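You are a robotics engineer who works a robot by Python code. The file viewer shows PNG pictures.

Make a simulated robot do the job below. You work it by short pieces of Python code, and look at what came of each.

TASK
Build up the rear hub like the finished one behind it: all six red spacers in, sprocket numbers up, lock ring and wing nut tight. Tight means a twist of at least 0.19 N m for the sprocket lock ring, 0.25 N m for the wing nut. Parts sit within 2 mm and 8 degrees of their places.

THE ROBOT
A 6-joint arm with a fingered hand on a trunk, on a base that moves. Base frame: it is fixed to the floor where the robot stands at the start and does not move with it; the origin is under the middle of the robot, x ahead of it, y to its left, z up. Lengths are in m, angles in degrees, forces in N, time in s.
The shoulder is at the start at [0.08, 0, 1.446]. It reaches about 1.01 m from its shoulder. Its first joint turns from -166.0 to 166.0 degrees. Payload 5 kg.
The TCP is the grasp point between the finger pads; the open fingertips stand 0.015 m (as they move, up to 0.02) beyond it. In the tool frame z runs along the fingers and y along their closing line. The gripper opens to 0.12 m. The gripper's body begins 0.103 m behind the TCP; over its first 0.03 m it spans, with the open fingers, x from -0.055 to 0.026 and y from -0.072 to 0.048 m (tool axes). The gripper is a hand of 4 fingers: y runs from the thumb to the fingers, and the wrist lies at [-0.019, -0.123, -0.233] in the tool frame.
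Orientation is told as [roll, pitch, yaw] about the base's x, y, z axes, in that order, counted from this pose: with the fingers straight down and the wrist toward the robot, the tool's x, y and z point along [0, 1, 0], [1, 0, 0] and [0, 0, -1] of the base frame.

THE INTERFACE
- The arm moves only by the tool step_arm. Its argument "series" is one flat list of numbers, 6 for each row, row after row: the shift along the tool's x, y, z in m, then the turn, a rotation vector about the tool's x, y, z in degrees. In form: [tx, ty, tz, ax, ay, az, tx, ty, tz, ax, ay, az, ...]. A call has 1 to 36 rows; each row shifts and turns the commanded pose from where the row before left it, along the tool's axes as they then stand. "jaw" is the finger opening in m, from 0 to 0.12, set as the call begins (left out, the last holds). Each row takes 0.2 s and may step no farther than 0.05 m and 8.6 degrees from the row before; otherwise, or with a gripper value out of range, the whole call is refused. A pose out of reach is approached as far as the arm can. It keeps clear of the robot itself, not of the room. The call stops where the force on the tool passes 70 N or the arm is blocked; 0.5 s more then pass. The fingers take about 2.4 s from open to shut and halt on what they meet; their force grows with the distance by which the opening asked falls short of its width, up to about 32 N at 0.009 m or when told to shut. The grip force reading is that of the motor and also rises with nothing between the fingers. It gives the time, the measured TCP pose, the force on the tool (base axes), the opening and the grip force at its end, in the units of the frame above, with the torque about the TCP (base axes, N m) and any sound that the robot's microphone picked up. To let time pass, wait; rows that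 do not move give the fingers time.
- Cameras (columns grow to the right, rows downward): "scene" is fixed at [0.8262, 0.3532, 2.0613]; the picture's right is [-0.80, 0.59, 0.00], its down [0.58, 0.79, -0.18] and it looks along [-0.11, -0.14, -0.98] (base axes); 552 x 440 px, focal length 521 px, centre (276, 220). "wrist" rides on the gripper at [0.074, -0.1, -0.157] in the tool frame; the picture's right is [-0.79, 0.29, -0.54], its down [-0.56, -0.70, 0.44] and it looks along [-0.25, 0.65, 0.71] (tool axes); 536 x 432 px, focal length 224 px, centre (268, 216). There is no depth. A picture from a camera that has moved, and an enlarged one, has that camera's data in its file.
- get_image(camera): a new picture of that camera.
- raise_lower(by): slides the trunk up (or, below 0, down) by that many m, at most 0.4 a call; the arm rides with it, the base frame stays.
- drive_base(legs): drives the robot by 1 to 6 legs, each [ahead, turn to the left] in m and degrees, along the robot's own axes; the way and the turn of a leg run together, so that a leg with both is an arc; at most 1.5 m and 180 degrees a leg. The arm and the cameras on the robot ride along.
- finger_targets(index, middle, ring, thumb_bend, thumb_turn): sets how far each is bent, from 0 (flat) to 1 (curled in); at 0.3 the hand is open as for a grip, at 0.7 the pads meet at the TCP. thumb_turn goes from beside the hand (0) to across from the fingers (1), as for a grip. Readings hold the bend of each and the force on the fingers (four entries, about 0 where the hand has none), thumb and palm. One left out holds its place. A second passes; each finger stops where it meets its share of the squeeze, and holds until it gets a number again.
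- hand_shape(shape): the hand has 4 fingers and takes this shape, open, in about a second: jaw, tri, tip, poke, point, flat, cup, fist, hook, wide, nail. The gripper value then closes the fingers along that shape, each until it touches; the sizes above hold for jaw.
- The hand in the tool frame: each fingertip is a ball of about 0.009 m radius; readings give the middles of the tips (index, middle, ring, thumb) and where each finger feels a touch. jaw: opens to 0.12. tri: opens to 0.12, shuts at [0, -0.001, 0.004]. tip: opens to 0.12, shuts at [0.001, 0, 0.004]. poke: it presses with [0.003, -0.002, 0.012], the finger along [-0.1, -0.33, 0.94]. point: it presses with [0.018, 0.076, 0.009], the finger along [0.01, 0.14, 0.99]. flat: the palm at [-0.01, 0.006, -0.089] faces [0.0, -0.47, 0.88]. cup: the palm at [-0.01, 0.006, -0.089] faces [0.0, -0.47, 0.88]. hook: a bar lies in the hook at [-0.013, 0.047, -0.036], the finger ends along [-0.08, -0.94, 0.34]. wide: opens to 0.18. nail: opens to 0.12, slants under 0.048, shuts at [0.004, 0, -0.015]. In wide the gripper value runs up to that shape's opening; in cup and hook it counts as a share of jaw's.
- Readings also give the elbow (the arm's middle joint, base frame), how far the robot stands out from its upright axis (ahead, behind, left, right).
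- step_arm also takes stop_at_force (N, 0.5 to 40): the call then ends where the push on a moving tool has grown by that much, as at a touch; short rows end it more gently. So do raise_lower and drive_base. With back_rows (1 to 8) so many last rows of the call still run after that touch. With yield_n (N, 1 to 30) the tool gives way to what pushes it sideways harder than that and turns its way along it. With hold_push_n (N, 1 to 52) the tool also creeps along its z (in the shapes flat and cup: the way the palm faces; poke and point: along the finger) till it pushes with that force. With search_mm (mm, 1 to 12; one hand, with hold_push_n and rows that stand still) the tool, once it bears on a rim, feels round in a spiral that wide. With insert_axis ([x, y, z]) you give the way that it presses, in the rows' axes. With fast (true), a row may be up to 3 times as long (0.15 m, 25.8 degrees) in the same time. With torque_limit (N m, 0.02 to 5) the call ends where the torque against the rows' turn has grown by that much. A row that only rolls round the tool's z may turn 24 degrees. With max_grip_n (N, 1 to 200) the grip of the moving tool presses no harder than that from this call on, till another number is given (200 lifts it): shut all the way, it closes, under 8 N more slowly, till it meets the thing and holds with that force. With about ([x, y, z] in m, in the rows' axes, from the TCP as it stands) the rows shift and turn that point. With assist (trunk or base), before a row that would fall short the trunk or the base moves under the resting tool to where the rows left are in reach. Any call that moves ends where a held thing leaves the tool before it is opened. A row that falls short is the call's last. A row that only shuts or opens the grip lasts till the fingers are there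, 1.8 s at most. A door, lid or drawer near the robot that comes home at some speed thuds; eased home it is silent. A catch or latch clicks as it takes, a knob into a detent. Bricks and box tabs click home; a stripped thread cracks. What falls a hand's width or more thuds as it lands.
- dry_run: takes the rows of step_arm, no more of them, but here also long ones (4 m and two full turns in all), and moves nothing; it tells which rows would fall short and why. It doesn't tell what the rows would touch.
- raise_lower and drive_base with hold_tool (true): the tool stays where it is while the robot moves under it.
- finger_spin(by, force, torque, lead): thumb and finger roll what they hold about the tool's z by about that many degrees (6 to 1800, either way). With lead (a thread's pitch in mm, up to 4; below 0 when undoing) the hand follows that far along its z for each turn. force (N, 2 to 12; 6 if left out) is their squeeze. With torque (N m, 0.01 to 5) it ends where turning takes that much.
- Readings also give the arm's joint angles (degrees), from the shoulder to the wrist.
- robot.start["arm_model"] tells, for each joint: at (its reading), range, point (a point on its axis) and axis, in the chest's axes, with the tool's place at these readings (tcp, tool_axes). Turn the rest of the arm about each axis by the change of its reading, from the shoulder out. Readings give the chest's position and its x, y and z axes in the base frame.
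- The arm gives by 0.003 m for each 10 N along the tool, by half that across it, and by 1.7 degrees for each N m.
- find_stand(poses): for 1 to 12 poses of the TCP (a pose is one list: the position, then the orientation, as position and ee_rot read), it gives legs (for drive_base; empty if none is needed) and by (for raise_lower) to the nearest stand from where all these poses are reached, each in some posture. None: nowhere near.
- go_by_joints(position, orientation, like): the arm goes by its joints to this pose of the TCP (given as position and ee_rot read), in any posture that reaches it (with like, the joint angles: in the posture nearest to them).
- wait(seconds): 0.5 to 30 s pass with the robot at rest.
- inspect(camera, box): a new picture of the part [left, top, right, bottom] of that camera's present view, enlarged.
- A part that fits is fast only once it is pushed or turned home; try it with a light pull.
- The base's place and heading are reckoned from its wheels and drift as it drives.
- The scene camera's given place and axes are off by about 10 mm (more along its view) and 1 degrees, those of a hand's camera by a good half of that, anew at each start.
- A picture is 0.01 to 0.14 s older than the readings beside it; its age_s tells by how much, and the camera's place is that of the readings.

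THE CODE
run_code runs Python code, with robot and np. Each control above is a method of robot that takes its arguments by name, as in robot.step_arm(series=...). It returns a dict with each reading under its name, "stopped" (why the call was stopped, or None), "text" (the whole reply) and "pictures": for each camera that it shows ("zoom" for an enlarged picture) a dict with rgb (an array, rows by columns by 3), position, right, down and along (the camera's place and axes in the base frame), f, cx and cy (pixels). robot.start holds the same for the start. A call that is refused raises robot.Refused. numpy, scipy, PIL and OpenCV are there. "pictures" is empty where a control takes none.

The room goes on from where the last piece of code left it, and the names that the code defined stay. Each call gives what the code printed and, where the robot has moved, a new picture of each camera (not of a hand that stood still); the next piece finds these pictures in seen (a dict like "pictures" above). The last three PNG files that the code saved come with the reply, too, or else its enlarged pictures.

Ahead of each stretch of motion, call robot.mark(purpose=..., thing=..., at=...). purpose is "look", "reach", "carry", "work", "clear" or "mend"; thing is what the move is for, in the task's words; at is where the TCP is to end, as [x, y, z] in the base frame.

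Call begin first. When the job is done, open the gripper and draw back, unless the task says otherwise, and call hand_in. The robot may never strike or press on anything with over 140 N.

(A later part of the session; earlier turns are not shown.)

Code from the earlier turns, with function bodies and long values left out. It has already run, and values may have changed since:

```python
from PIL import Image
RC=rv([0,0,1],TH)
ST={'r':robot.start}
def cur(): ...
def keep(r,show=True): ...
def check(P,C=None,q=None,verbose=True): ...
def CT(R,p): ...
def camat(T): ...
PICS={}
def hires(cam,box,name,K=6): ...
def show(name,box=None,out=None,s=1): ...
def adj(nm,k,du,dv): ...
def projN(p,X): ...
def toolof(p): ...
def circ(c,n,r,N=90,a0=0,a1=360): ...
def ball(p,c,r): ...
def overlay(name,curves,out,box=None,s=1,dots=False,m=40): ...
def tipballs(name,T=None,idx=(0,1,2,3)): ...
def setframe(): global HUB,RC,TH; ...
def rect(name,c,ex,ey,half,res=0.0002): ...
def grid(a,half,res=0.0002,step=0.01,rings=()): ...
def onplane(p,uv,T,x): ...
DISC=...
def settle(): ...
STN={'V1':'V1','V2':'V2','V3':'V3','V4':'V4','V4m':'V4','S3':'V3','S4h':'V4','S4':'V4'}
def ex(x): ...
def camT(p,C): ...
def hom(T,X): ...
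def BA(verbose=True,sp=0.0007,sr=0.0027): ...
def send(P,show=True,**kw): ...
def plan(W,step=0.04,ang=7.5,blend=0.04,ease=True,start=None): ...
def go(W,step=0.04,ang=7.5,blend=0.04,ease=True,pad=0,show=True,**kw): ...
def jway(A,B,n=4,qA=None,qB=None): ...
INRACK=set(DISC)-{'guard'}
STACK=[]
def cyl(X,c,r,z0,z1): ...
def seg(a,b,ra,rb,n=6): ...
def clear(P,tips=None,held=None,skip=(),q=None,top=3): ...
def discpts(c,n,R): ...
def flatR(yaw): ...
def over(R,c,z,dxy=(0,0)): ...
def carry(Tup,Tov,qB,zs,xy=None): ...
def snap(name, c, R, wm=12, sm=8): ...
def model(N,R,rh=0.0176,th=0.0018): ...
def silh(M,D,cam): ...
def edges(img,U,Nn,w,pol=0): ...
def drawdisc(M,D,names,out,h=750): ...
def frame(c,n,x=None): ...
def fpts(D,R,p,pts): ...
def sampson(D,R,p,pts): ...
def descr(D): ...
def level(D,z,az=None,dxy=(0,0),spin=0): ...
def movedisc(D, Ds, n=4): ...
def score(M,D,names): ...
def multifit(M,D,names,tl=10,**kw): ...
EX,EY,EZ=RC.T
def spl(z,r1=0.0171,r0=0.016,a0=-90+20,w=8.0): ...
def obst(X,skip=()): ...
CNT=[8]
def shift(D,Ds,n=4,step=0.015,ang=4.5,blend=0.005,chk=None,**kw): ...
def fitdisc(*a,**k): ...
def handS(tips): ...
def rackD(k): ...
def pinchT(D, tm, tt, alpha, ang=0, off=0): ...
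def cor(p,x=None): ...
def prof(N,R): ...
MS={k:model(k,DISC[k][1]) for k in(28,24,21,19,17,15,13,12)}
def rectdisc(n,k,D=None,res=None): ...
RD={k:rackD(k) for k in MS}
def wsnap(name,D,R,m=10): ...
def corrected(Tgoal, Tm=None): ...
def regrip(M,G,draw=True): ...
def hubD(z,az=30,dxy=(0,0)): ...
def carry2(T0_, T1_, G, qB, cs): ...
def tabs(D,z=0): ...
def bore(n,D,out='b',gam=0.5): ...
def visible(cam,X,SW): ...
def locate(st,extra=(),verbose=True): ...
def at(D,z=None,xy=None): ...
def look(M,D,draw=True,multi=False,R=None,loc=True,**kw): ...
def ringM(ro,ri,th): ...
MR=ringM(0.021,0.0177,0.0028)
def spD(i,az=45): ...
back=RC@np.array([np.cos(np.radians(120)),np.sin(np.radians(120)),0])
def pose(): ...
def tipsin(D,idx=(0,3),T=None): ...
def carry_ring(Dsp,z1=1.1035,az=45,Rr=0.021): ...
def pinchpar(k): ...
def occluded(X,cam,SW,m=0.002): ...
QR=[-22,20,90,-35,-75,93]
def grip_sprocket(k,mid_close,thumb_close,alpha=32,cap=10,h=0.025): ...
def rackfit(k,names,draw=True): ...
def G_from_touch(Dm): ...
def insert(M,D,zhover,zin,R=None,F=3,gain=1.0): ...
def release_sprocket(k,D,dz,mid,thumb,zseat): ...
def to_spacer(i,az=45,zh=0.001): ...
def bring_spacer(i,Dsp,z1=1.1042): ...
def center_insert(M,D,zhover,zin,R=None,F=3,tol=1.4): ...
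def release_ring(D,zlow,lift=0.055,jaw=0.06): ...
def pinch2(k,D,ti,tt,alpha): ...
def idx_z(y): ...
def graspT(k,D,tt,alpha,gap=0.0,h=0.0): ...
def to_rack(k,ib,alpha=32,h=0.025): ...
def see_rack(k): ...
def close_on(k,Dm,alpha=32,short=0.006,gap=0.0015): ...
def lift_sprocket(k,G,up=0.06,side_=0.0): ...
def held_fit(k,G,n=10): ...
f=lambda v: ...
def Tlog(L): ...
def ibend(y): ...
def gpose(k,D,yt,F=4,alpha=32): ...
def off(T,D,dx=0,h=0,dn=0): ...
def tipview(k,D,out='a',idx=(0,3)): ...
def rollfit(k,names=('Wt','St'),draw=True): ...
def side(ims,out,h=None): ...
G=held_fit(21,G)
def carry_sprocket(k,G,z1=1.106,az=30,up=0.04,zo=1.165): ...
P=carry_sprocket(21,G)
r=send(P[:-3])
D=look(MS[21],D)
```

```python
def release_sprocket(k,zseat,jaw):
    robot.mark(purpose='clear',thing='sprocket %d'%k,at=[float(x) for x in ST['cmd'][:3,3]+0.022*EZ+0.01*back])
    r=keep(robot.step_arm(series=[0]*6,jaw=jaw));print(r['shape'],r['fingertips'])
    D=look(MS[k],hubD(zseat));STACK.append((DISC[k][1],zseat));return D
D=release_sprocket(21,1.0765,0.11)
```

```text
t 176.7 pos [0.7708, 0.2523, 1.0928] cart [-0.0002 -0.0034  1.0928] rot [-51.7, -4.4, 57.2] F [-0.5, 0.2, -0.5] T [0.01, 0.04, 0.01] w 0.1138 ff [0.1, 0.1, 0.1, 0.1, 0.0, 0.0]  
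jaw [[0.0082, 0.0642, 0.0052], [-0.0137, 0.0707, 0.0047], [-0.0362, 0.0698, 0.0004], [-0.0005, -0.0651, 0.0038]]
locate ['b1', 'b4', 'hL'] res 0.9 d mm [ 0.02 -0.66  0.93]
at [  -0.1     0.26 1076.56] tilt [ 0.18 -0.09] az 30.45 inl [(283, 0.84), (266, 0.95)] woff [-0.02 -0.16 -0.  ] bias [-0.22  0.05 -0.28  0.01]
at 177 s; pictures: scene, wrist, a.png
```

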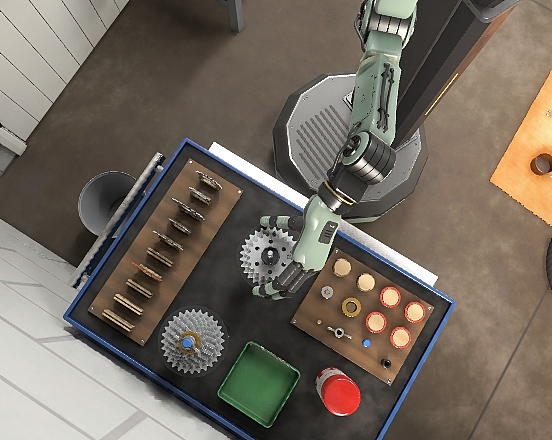

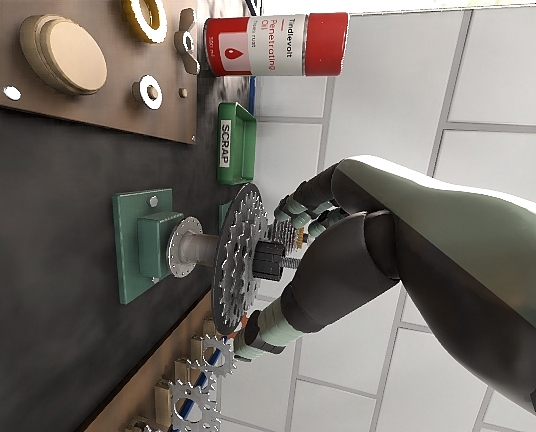

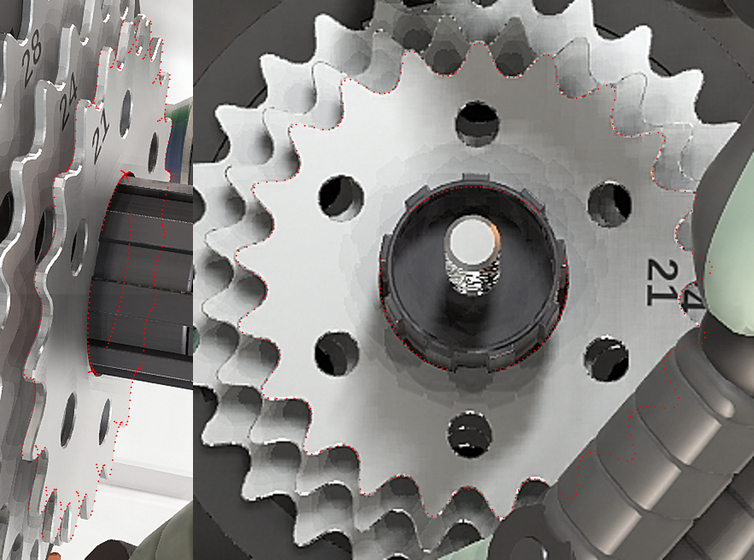

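```python
Dsp=to_spacer(2,zh=0.002)
```

```text
clear: [(('hand', 'st3'), 17.1, 0), (('hand', 'st2'), 17.3, 0), (('hand', 'st1'), 18.5, 0)]
rows 21 margin 25 err 0.0 maxdq 3.4 end q [-74.   5.  98. -48. -65.   3.]
clear: [(('hand', 'table'), 24.3, 15), (('hand', 'st3'), 27.8, 0), (('hand', 'st2'), 29.5, 0)]
t 178.1 pos [0.7257, 0.285, 1.1153] cart [-0.0291  0.0442  1.1153] rot [-51.7, -4.4, 57.2] F [-0.3, 0.4, -0.1] T [0.02, 0.03, -0.06] w 0.1115 ff [0.0, 0.1, 0.0, 0.2, 0.0, 0.0]  
   err mm [-1.5  0.2 -0.2] deg [ 0.22 -0.11 -0.04]
t 181.8 pos [0.6097, 0.4583, 1.0074] cart [-0.0686  0.249   1.0074] rot [-44.8, -6.2, 63.5] F [0.3, -0.1, 0.0] T [0.01, 0.01, 0.01] w 0.054 ff [0.0, 0.0, 0.0, 0.1, 0.1, 0.0]  
   err mm [ 0.3 -0.3 -0.1] deg [-0.21  0.03 -0.01]
jaw [[0.0085, 0.0359, 0.0053], [-0.0138, 0.0358, 0.0057], [-0.0359, 0.0367, -0.0001], [-0.0005, -0.0373, 0.0027]]
locate ['b2'] res 0.3 d mm [-0.23  0.73 -0.24]
t 183.1 pos [0.6091, 0.46, 0.9887] cart [-0.0685  0.2508  0.9887] rot [-44.8, -6.2, 63.5] F [0.4, 0.1, 1.3] T [-0.02, -0.01, -0.02] w 0.054 ff [0.1, 0.1, 0.0, 0.0, 0.0, 0.0]  
   err mm [0.  0.3 1.3] deg [-0.21  0.03 -0.01]
tips [[37.5, 0.8, 3.6], [-36.3, 1.9, 3.8]] touch [] grip 0.1
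t 184.6 pos [0.609, 0.4599, 0.9891] cart [-0.0686  0.2507  0.9891] rot [-44.8, -6.2, 63.5] F [0.6, 0.2, 0.7] T [0.01, -0.01, 0.02] w 0.0379 ff [3.1, 0.0, 0.0, 0.1, 3.1, 0.0]  
tips [[28.6, 1.2, 3.2], [-29.4, 2.0, 5.1]] touch [[22.1, 2.0, 2.8], [-21.2, 2.2, 3.9]] grip 5.1
at 185 s; pictures: scene, wrist, a.png
```

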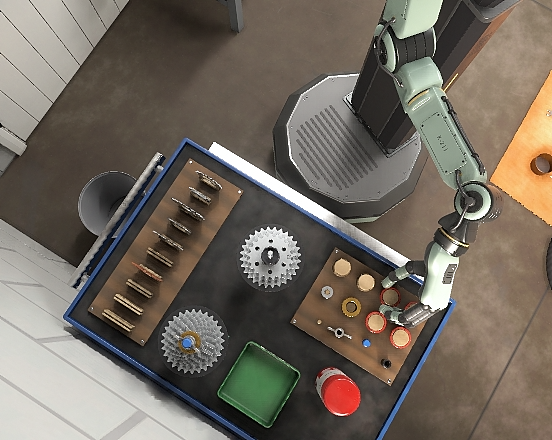

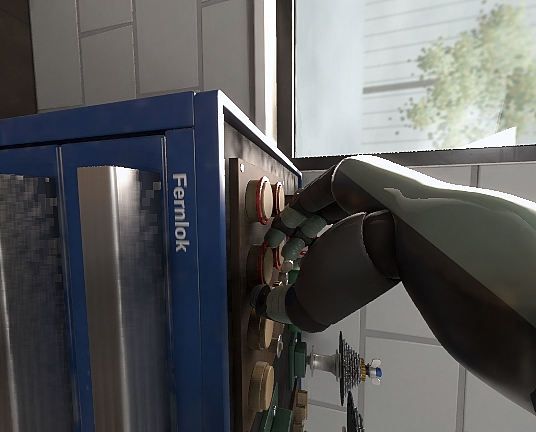

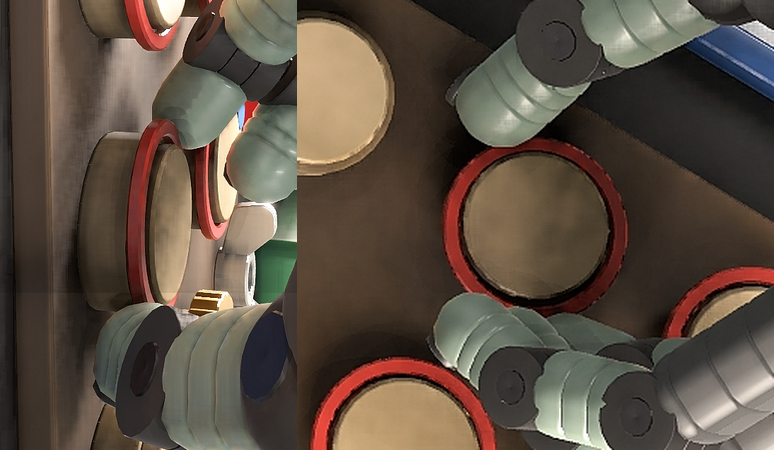

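```python
A=ST['cmd'].copy();A[:3,3]+=-0.0025*EZ-0.0012*Dsp[:3,1]
robot.mark(purpose='mend',thing='red spacer 3',at=[float(x) for x in A[:3,3]])
r=send([ST['cmd'],A],jaw=0.045,stop_at_force=3);tipsin(Dsp)
r=keep(robot.step_arm(series=[0]*6,jaw=0.034,max_grip_n=5));tipsin(Dsp)
snap('g',Dsp[:3,3],0.035);side([Image.fromarray(PICS[n]['rgb']) for n in('Wg','Sg')],'a',h=450)
```

```text
t 186.1 pos [0.61, 0.4596, 0.9853] cart [-0.0678  0.2501  0.9853] rot [-44.8, -6.2, 63.5] F [0.6, 0.3, 0.7] T [-0.06, 0.05, 0.0] w 0.0444 ff [0.0, 0.1, 0.0, 0.1, 1.1, 0.1]  
   err mm [-0.1  0.4  0.4] deg [-0.21  0.03 -0.01]
tips [[32.9, 0.4, 0.3], [-31.7, -0.0, 1.5]] touch [[-35.1, -5.2, -11.2]] grip 0.0
t 187.0 pos [0.61, 0.4591, 0.9853] cart [-0.068   0.2496  0.9853] rot [-44.8, -6.2, 63.5] F [-0.1, -0.8, 0.4] T [0.0, 0.02, 0.0] w 0.0399 ff [2.3, 0.0, 0.0, 0.1, 3.4, 0.0]  
tips [[28.9, 1.0, 0.6], [-27.7, 0.4, 0.9]] touch [[21.7, 2.3, 1.6], [-22.0, 0.4, -0.7]] grip 5.0
at 187 s; pictures: scene, wrist, a.png
```

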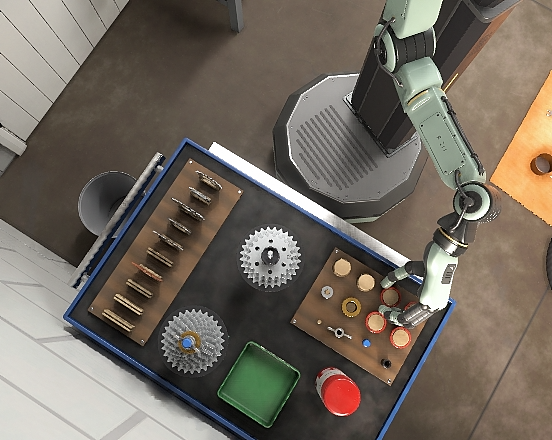

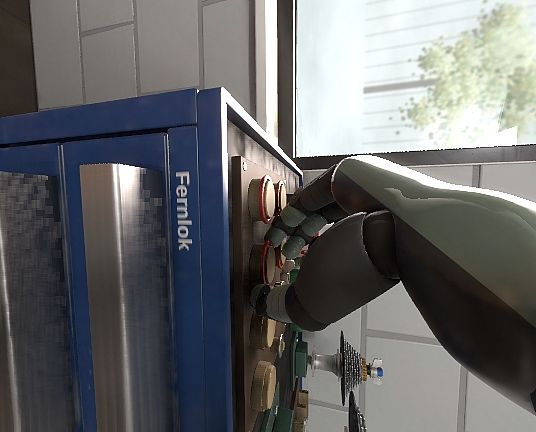

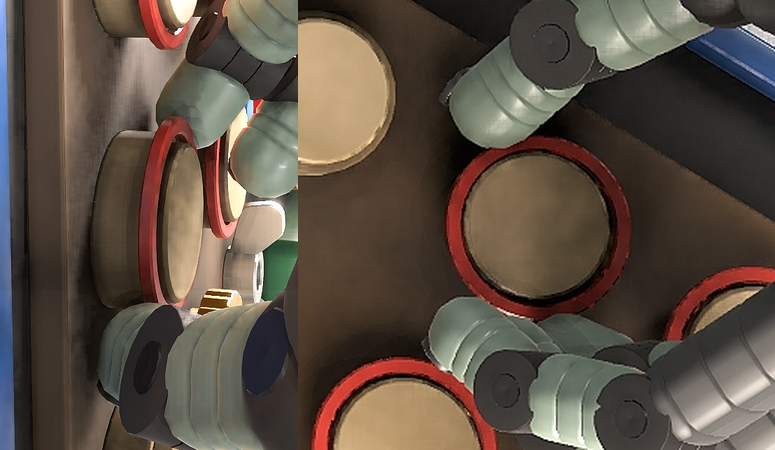

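```python
D=bring_spacer(2,Dsp);tipsin(D,T=pose())
```

```text
rows 18 margin 17 err 0.0 maxdq 5.1 end q [-36.  -2. 124. -12. -63. -42.]
clear: [(('hand', 'axle'), 22.8, 12), (('held', 'axle'), 22.9, 12), (('hand', 'table'), 26.6, 0)]
t 191.1 pos [0.77, 0.2547, 1.1128] cart [-0.     -0.0009  1.1128] rot [-45.1, -6.2, 63.2] F [0.5, -0.6, 0.2] T [0.02, -0.02, -0.02] w 0.0368 ff [2.3, 0.0, 0.0, 0.0, 2.4, 0.0]  
   err mm [-0.1 -0.1  2.1] deg [-0.18 -0.18 -0.31]
[[0.0078, 0.0277, 0.0051], [-0.0139, 0.0274, 0.0047], [-0.035, 0.0221, 0.0], [-0.0015, -0.0284, 0.0035]] 2.6
locate ['b1', 'b4', 'hL', 'hR'] res 2.4 d mm [ 0.28  0.89 -0.35]
at [  -0.56   -0.52 1106.03] tilt [ 1.48 -1.33] az 44.75 inl [(197, 0.88), (201, 0.98)] woff [ 0.01  0.14 -0.01] bias [ 0.05  0.07  0.01 -0.31]
tips [[27.2, -1.4, 0.5], [-29.7, -2.4, 2.1]] touch [[20.8, 0.1, 0.3], [-22.4, 0.9, 1.9]] grip 2.6
at 191 s; pictures: scene, wrist, a.png
```

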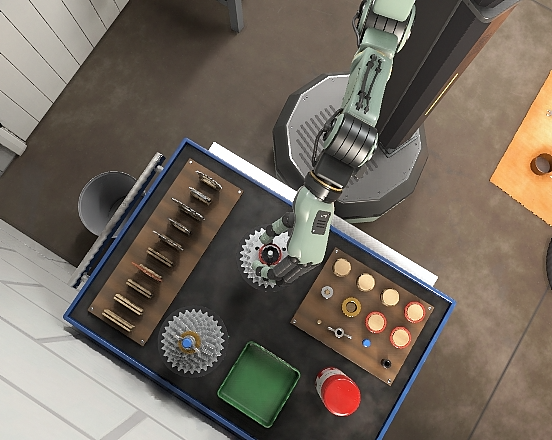

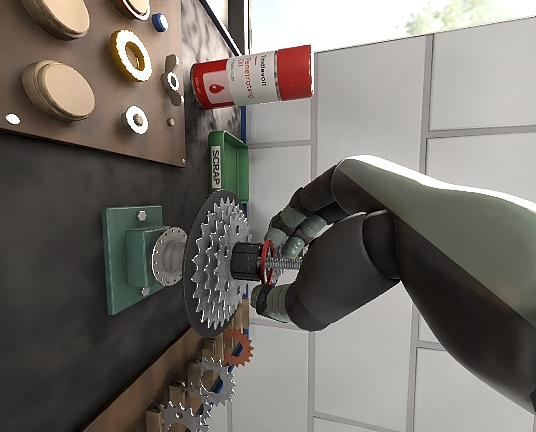

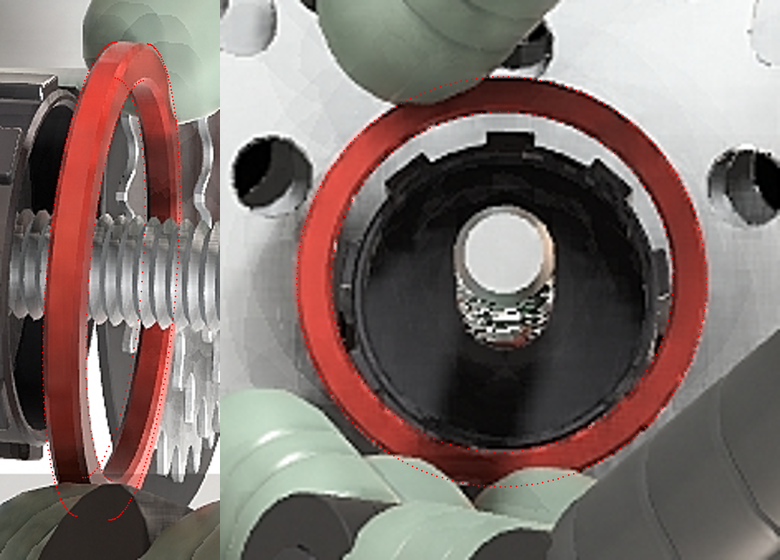

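```python
hires('wrist',[95,0,200,150],'Wp2');STN['Wp2']='W%d'%CNT[0]
D=shift(D,[at(D,1.1023,(0,0)),at(D,1.091,(0,0))],step=0.0025,ang=1,blend=0.0003,stop_at_force=2.5);D=look(MR,D,R=0.03);tipsin(D,T=pose());show('Wp2',out='b',s=1.3)
```

```text
t 193.0 pos [0.77, 0.2547, 1.0967] cart [-0.     -0.0009  1.0967] rot [-45.1, -6.2, 63.3] F [0.0, 0.3, 0.4] T [0.01, 0.0, 0.0] w 0.0372 ff [2.4, 0.0, 0.0, 0.0, 2.3, 0.0]  
   err mm [-0.6 -0.7  1. ] deg [-0.18 -0.18 -0.21]
locate ['b1', 'b4', 'hL', 'hR'] res 2.6 d mm [-0.25  0.37 -0.5 ]
at [  -0.31    0.12 1089.91] tilt [ 0.77 -0.26] az 44.75 inl [(147, 0.96), (162, 0.98)] woff [-0.    0.09 -0.01] bias [-0.08  0.09 -0.21 -0.11]
tips [[27.3, -1.6, 0.7], [-29.6, -2.7, 2.0]] touch [[21.1, -0.1, 1.0], [-21.9, 0.5, 0.7]] grip 3.0
at 193 s; pictures: scene, wrist, a.png, b.png
```

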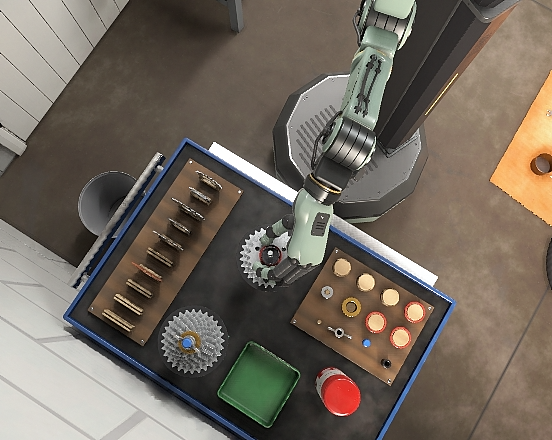

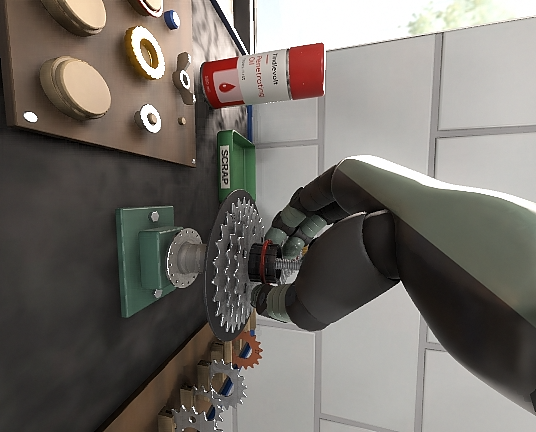

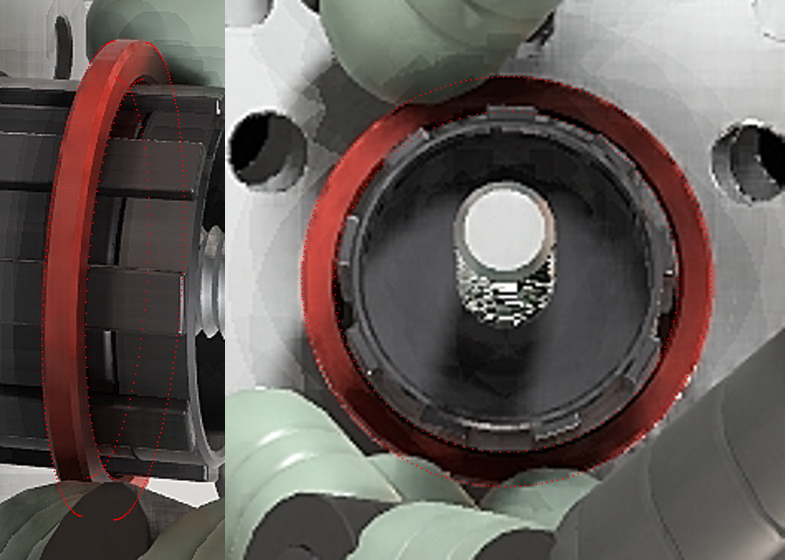

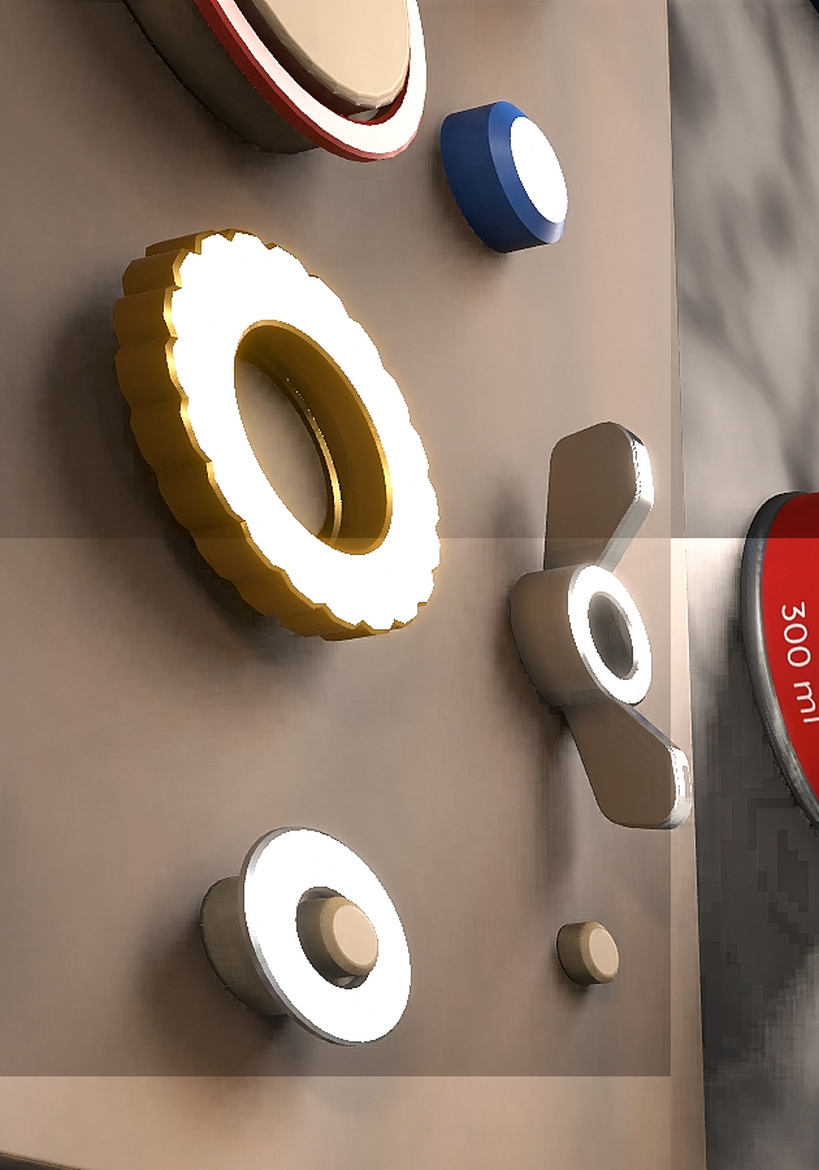

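```python
r=release_ring(D,None);print(r['fingertips'])
D=look(MR,hubD(1.0788,45),R=0.03)
def to_rack(k,yt,alpha=32,h=0.028,mr=(0.13,0.13),tips=None):
    Tg,y,sh=gpose(k,RD[k],yt,alpha=alpha);ib=round(ibend(y+0.021),3)
    tg=[[0.0085,y+0.021,0.003]]+(tips or [[-0.014,0.104,-0.005],[-0.039,0.099,-0.012]])+[[0,yt,0.004]]
    Ta=off(Tg,RD[k],-sh-0.005,h+0.05);Tb=off(Tg,RD[k],-sh-0.005,h)
    J=jway(ST['cmd'],Ta,4,qB=QR);p0,p1=ST['cmd'][:3,3],Ta[:3,3]
    for w,s,z in zip(J,(0.25,0.58,0.87),(1.175,1.165,1.125)): w[:3,3]=p0*(1-s)+p1*s;w[2,3]=z
    P=plan(J+[Ta,Tb],step=0.03,ang=7.5,blend=0.035);m,e=check(P);q=clear(P,tg,top=4);assert m>3
    clear([off(Tg,RD[k],-sh-0.005,0),off(Tg,RD[k],-sh+0.002,0)],tg,q=q,top=5);print('index',y,ib)
    return P,ib,Tg
P,ib,Tg=to_rack(19,-0.040)
```

```text
t 196.0 pos [0.7691, 0.2542, 1.1516] cart [-0.0011 -0.001   1.1516] rot [-45.1, -6.2, 63.3] F [-0.4, 0.1, 0.4] T [0.0, -0.01, -0.01] w 0.0589 ff [0.0, 0.1, 0.0, 0.0, 0.0, 0.0]  
   err mm [-1.7 -0.8  0.9] deg [-0.18 -0.18 -0.21]
[[0.0076, 0.0396, 0.0049], [-0.0147, 0.0388, 0.0049], [-0.0356, 0.0381, -0.0008], [-0.0004, -0.0402, 0.0041]]
locate ['b4', 'hL', 'hR'] res 1.9 d mm [-0.03  1.11 -1.17]
at [  -0.35    0.3  1078.46] tilt [ 0.77 -0.2 ] az 45.00 inl [(226, 0.97), (232, 0.88)] woff [ 0.02 -0.15  0.01] bias [-0.29  0.09 -0.29 -0.06]
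rows 23 margin 18 err 0.0 maxdq 8.9 end q [-25.   4. 106. -44. -84. 102.]
clear: [(('hand', 'rack19'), 6.6, 22), (('hand', 'axle'), 28.1, 0), (('hand', 'rack15'), 38.4, 22), (('hand', 'rack13'), 40.4, 22)]
clear: [(('hand', 'rack19'), -4.2, 1), (('hand', 'rack15'), 14.9, 0), (('hand', 'table'), 22.8, 0), (('hand', 'rack12'), 23.3, 1), (('hand', 'rack13'), 31.6, 1)]
index 0.04797851194031227 0.297
at 196 s; pictures: scene, wrist, a.png
```

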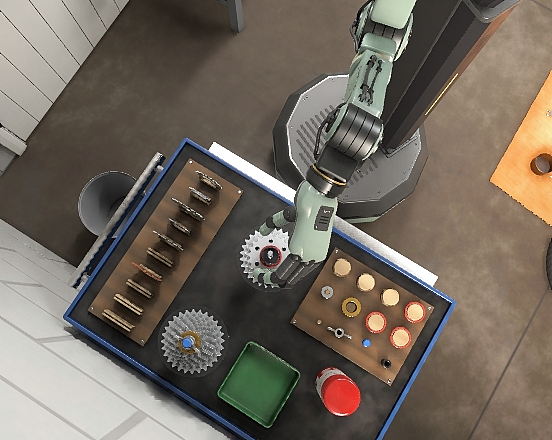

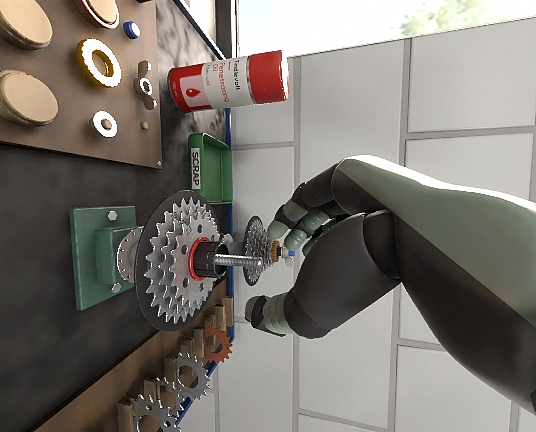

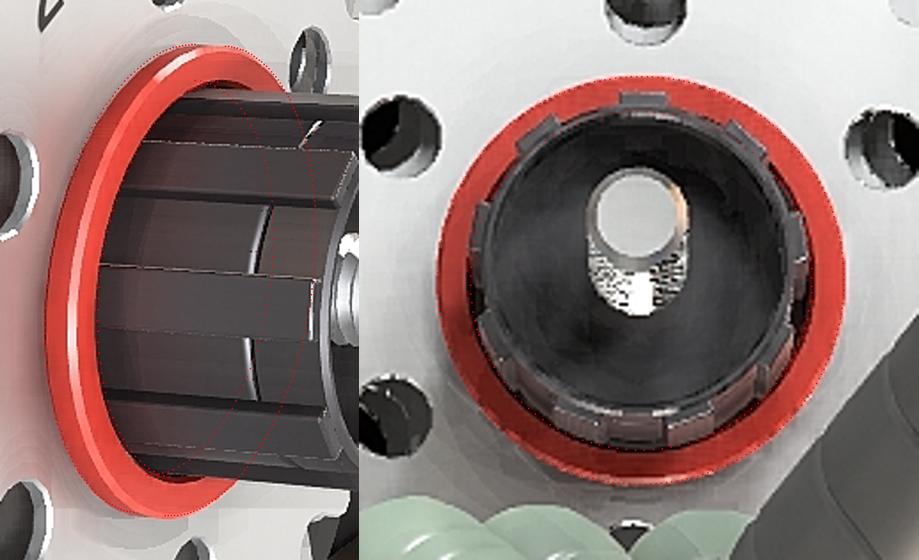

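```python
hires('wrist',[60,0,180,150],'Wp3');STN['Wp3']='W%d'%CNT[0]
k=19
robot.mark(purpose='reach',thing='sprocket 19',at=[float(x) for x in Tg[:3,3]])
r=keep(robot.finger_targets(index=ib,middle=0.13,ring=0.13));print(r['fingertips'])
r=send(P);print(r['fingertips'])
tipview(k,RD[k]);Dm=rollfit(k);drawdisc(MS[k],Dm,['Wt','St'],'b',h=600)
```

```text
t 197.3 pos [0.7692, 0.2543, 1.1514] cart [-0.0009 -0.001   1.1514] rot [-45.1, -6.2, 63.3] F [0.1, -1.4, 1.0] T [-0.02, 0.0, 0.04] w 0.091 ff [0.0, 0.0, 0.0, 0.0, 0.1, 0.0]  
[[0.0078, 0.0665, 0.0043], [-0.0136, 0.0968, -0.0021], [-0.0377, 0.0913, -0.0097], [-0.0004, -0.0402, 0.0041]]
t 202.4 pos [0.835, 0.081, 1.0342] cart [-0.0077 -0.1862  1.0342] rot [32.8, -3.4, -72.3] F [0.4, -0.4, -0.5] T [0.0, -0.01, -0.02] w 0.0963 ff [0.1, 0.0, 0.1, 0.0, 0.1, 0.0]  
   err mm [-1.7 -0.2  0.7] deg [-0.12 -0.35  0.08]
[[0.0083, 0.071, 0.003], [-0.0137, 0.1041, -0.0052], [-0.038, 0.0978, -0.0137], [0.0001, -0.0411, 0.0039]]
[(1.25, 5, np.float64(8.0)), (1.25, 3, np.float64(-7.0)), (1.25, 1, np.float64(0.0)), (1.24, 5, np.float64(-7.0)), (1.24, 3, np.float64(8.0))]
in slot: mm 5.9 0.6 -0.1 deg [-0.4  0.4  9.4]
at 202 s; pictures: scene, wrist, a.png, b.png
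```

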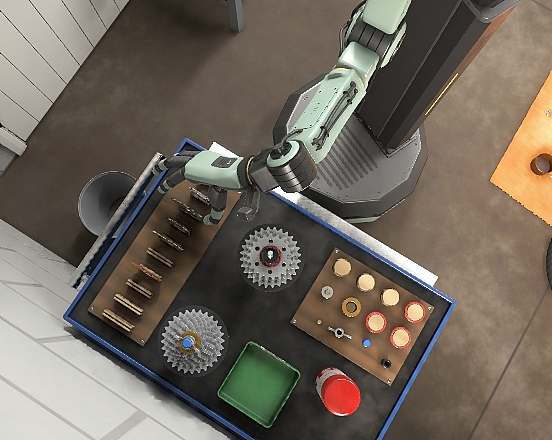

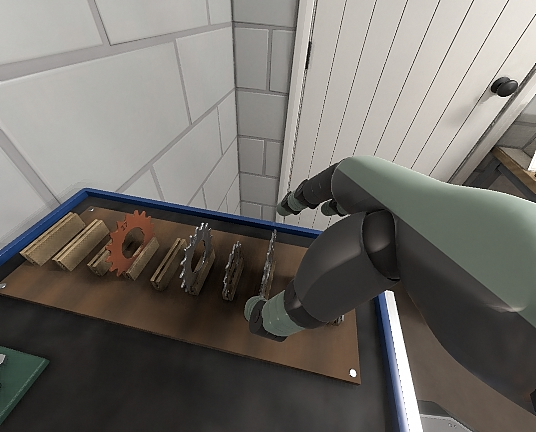

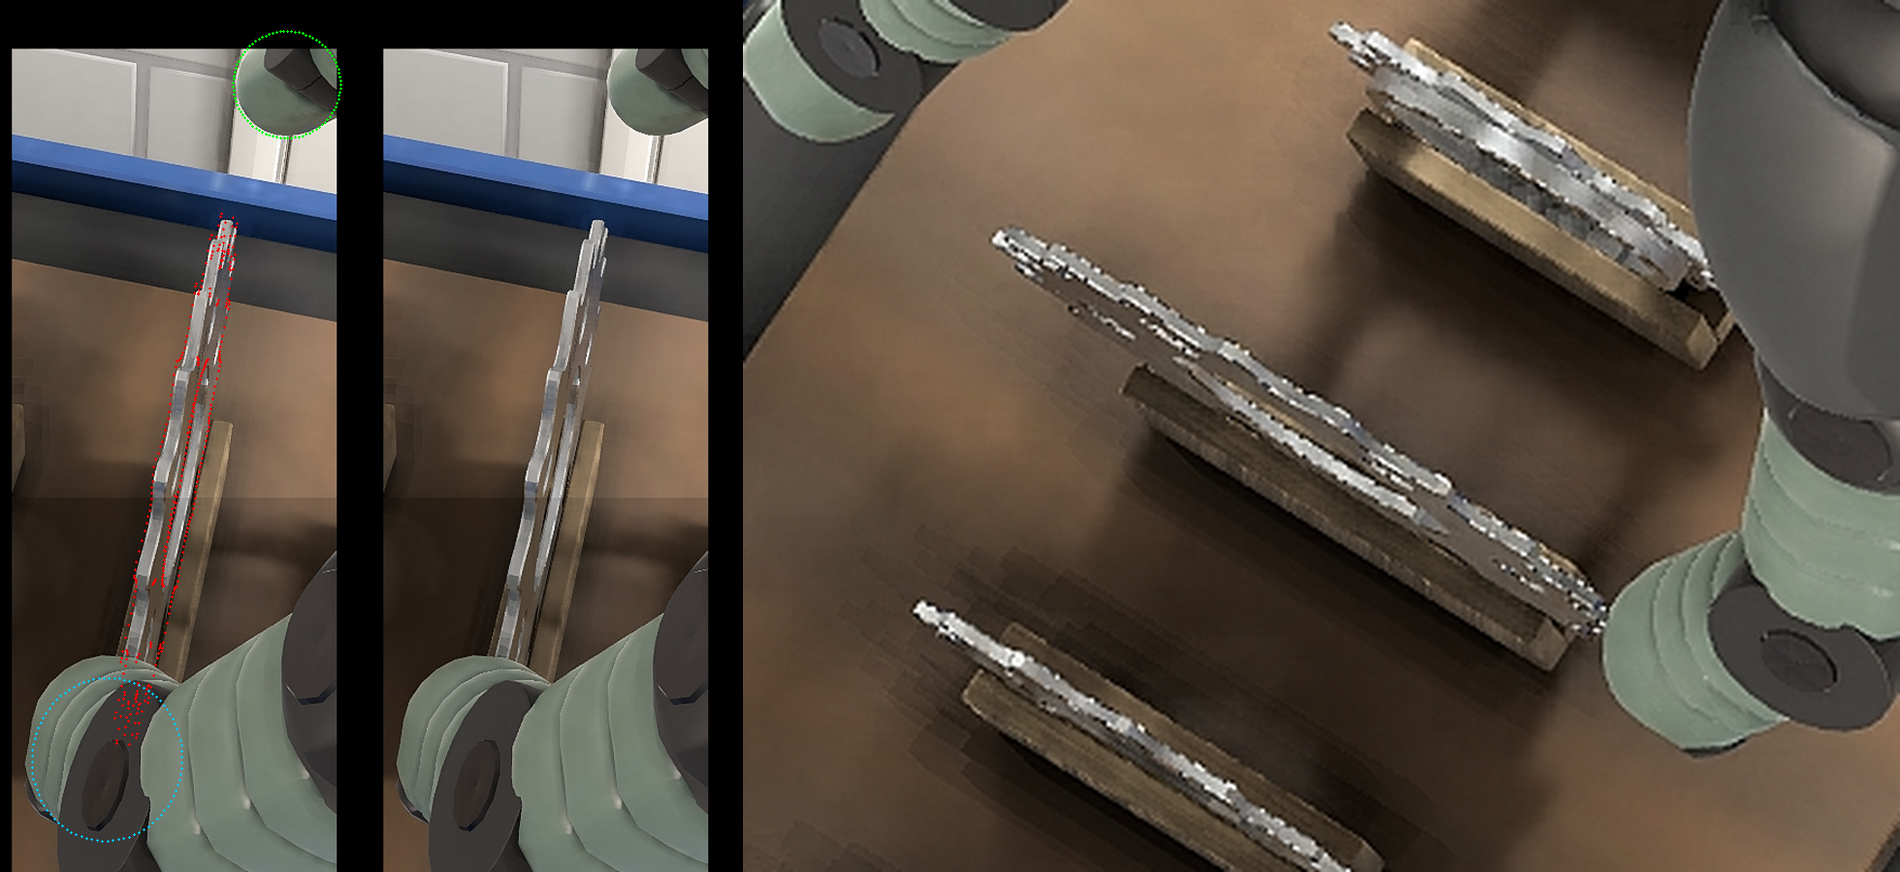

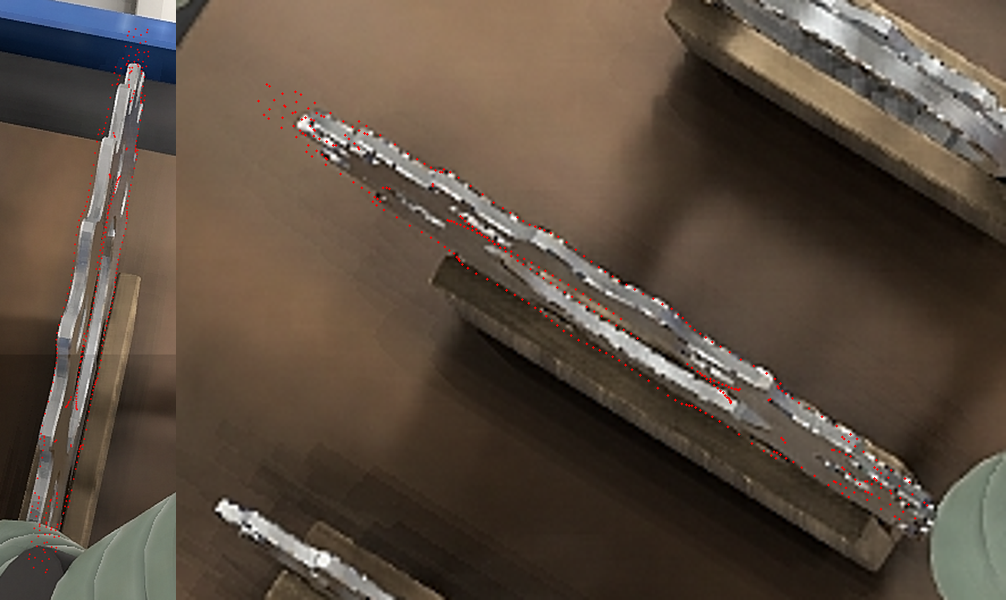

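```python
def pinch_rack(k,yt,alpha=32,Dn=None):
    Dn=see_rack(k) if Dn is None else Dn;Tm=toolof('Wg');print('cam-reading mm',f(RC.T@(Tm[:3,3]-cur()[:3,3])))
    Tg,y,sh=gpose(k,Dn,yt,alpha=alpha)
    B=off(Tg,Dn,-sh-0.005,0.002);C=off(Tg,Dn,-sh+0.0015,0)
    P=plan([corrected(B,Tm),corrected(C,Tm)],step=0.012,ang=4,blend=0.003)
    r=send(P,stop_at_force=3);tipsin(Dn)
    if not r['stopped']:
        r=keep(robot.finger_targets(index=round(ibend(y-0.007),3)));tipsin(Dn);print(r['fingertips'],r.get('mean force'))
    tipview(k,Dn);return Dn
Dn=pinch_rack(19,-0.0405)
```

```text
seen offset mm [-0.   0.6  0.2]
cam-reading mm 0.4 0.9 -0.3
t 204.2 pos [0.8393, 0.0768, 1.0065] cart [-0.0054 -0.1918  1.0065] rot [32.6, -3.4, -72.3] F [-0.3, 0.2, 0.3] T [0.02, 0.02, 0.02] w 0.0966 ff [0.1, 0.0, 0.0, 0.0, 0.7, 0.1]  
   err mm [-0.6  1.4  1.3] deg [-0.1  -0.15  0.07]
tips [[64.4, 4.5, 2.7], [-47.3, -7.3, -1.0]] touch [[-38.2, -5.3, -0.5]] grip 0.3
t 205.6 pos [0.8396, 0.0763, 1.0065] cart [-0.0053 -0.1923  1.0065] rot [32.6, -3.4, -72.3] F [0.2, 0.1, -0.2] T [0.01, -0.02, 0.03] w 0.0806 ff [1.8, 0.0, 0.0, 0.1, 1.8, 0.0]  
tips [[47.5, 1.5, 0.6], [-47.5, -7.5, -0.6]] touch [[39.9, 1.9, -0.2], [-39.7, -5.6, -0.6]] grip 2.1
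[[0.0076, 0.0533, 0.0049], [-0.0137, 0.1041, -0.0052], [-0.038, 0.0978, -0.0137], [-0.0005, -0.0418, 0.0037]] [-0.15, 0.4, -0.12]
at 206 s; pictures: scene, wrist, a.png
```

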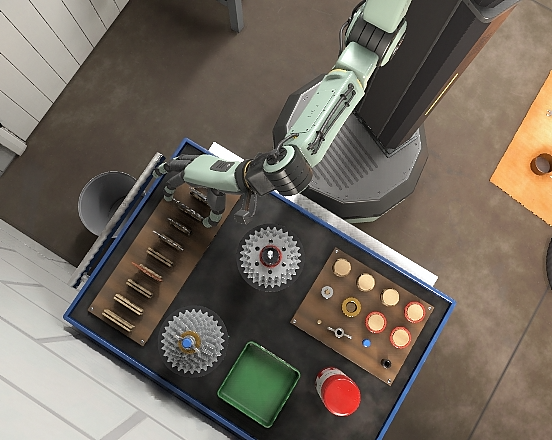

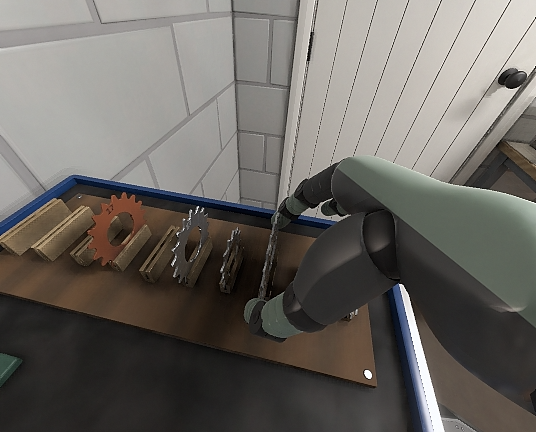

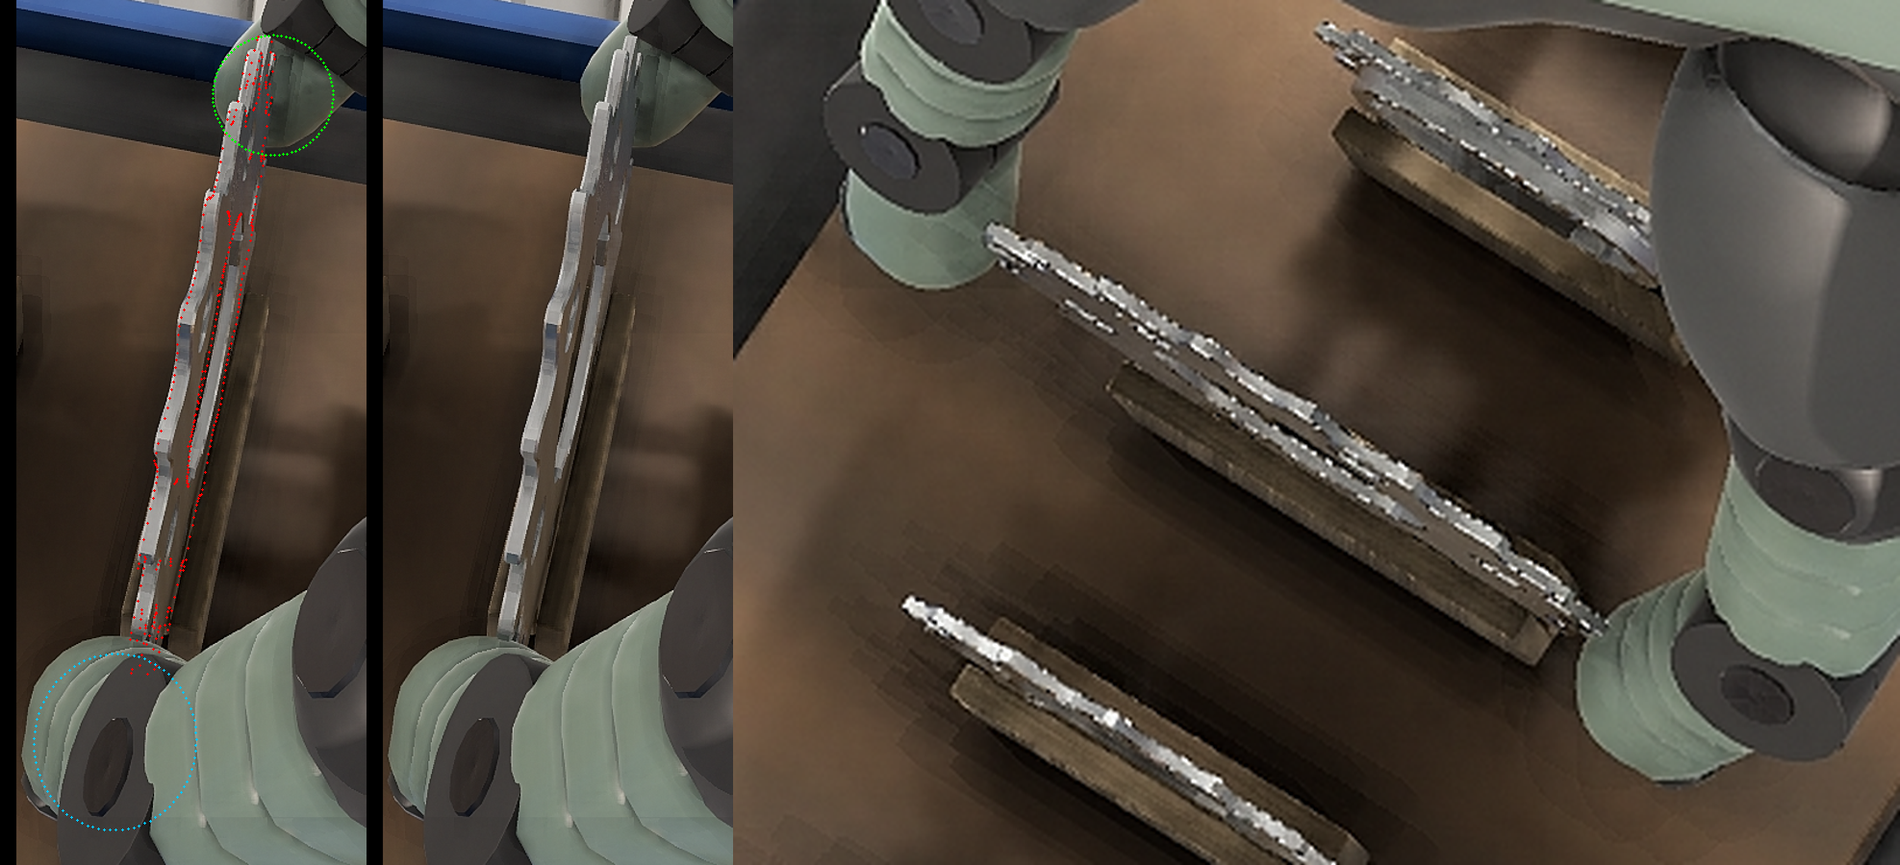

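```python
def lift_rack(k,Dn,dx=0.003):
    G=G_from_touch(Dn)
    robot.mark(purpose='carry',thing='sprocket %d'%k,at=[float(x) for x in (hubD(1.095)@np.linalg.inv(G))[:3,3]])
    A0=off(ST['cmd'],RD[k],dx*0.5,0.003,-0.0004);A=off(ST['cmd'],RD[k],dx,0.018,-0.001)
    r=send([A0]+plan(A,step=0.004,ease=False,start=A0),stop_at_force=2.5);print(r['fingertips'],r['touch'])
    if r['stopped'] or sum(t is not None for t in r['touch'])<2: tipview(k,pose()@G);return None
    INRACK.discard(k);G=G_from_touch(pose()@G);tipview(k,pose()@G);return G
G=lift_rack(19,Dn)
if G is not None: P=carry_sprocket(19,G)
```

```text
t 206.9 pos [0.8416, 0.0728, 1.0233] cart [-0.0048 -0.1963  1.0233] rot [32.6, -3.4, -72.3] F [0.1, 0.2, -0.1] T [-0.02, -0.01, -0.02] w 0.0797 ff [3.8, 0.0, 0.0, 0.1, 4.0, 0.0]  
   err mm [-1.  -0.2  0.1] deg [-0.1  -0.15  0.07]
[[0.0072, 0.0488, 0.0035], [-0.0137, 0.1041, -0.0052], [-0.038, 0.0978, -0.0137], [-0.0002, -0.0452, 0.0037]] [[0.0067, 0.0417, 0.0041], None, None, [0.0012, -0.0386, 0.0028]]
rows 26 margin 20 err 0.0 maxdq 8.6 end q [-46.  -3. 118. -40. -59. -27.]
clear: [(('held', 'axle'), 21.0, 22), (('held', 'table'), 26.9, 0), (('held', 'rack13'), 34.6, 0), (('hand', 'axle'), 35.6, 22)]
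at 207 s; pictures: scene, wrist, a.png
```

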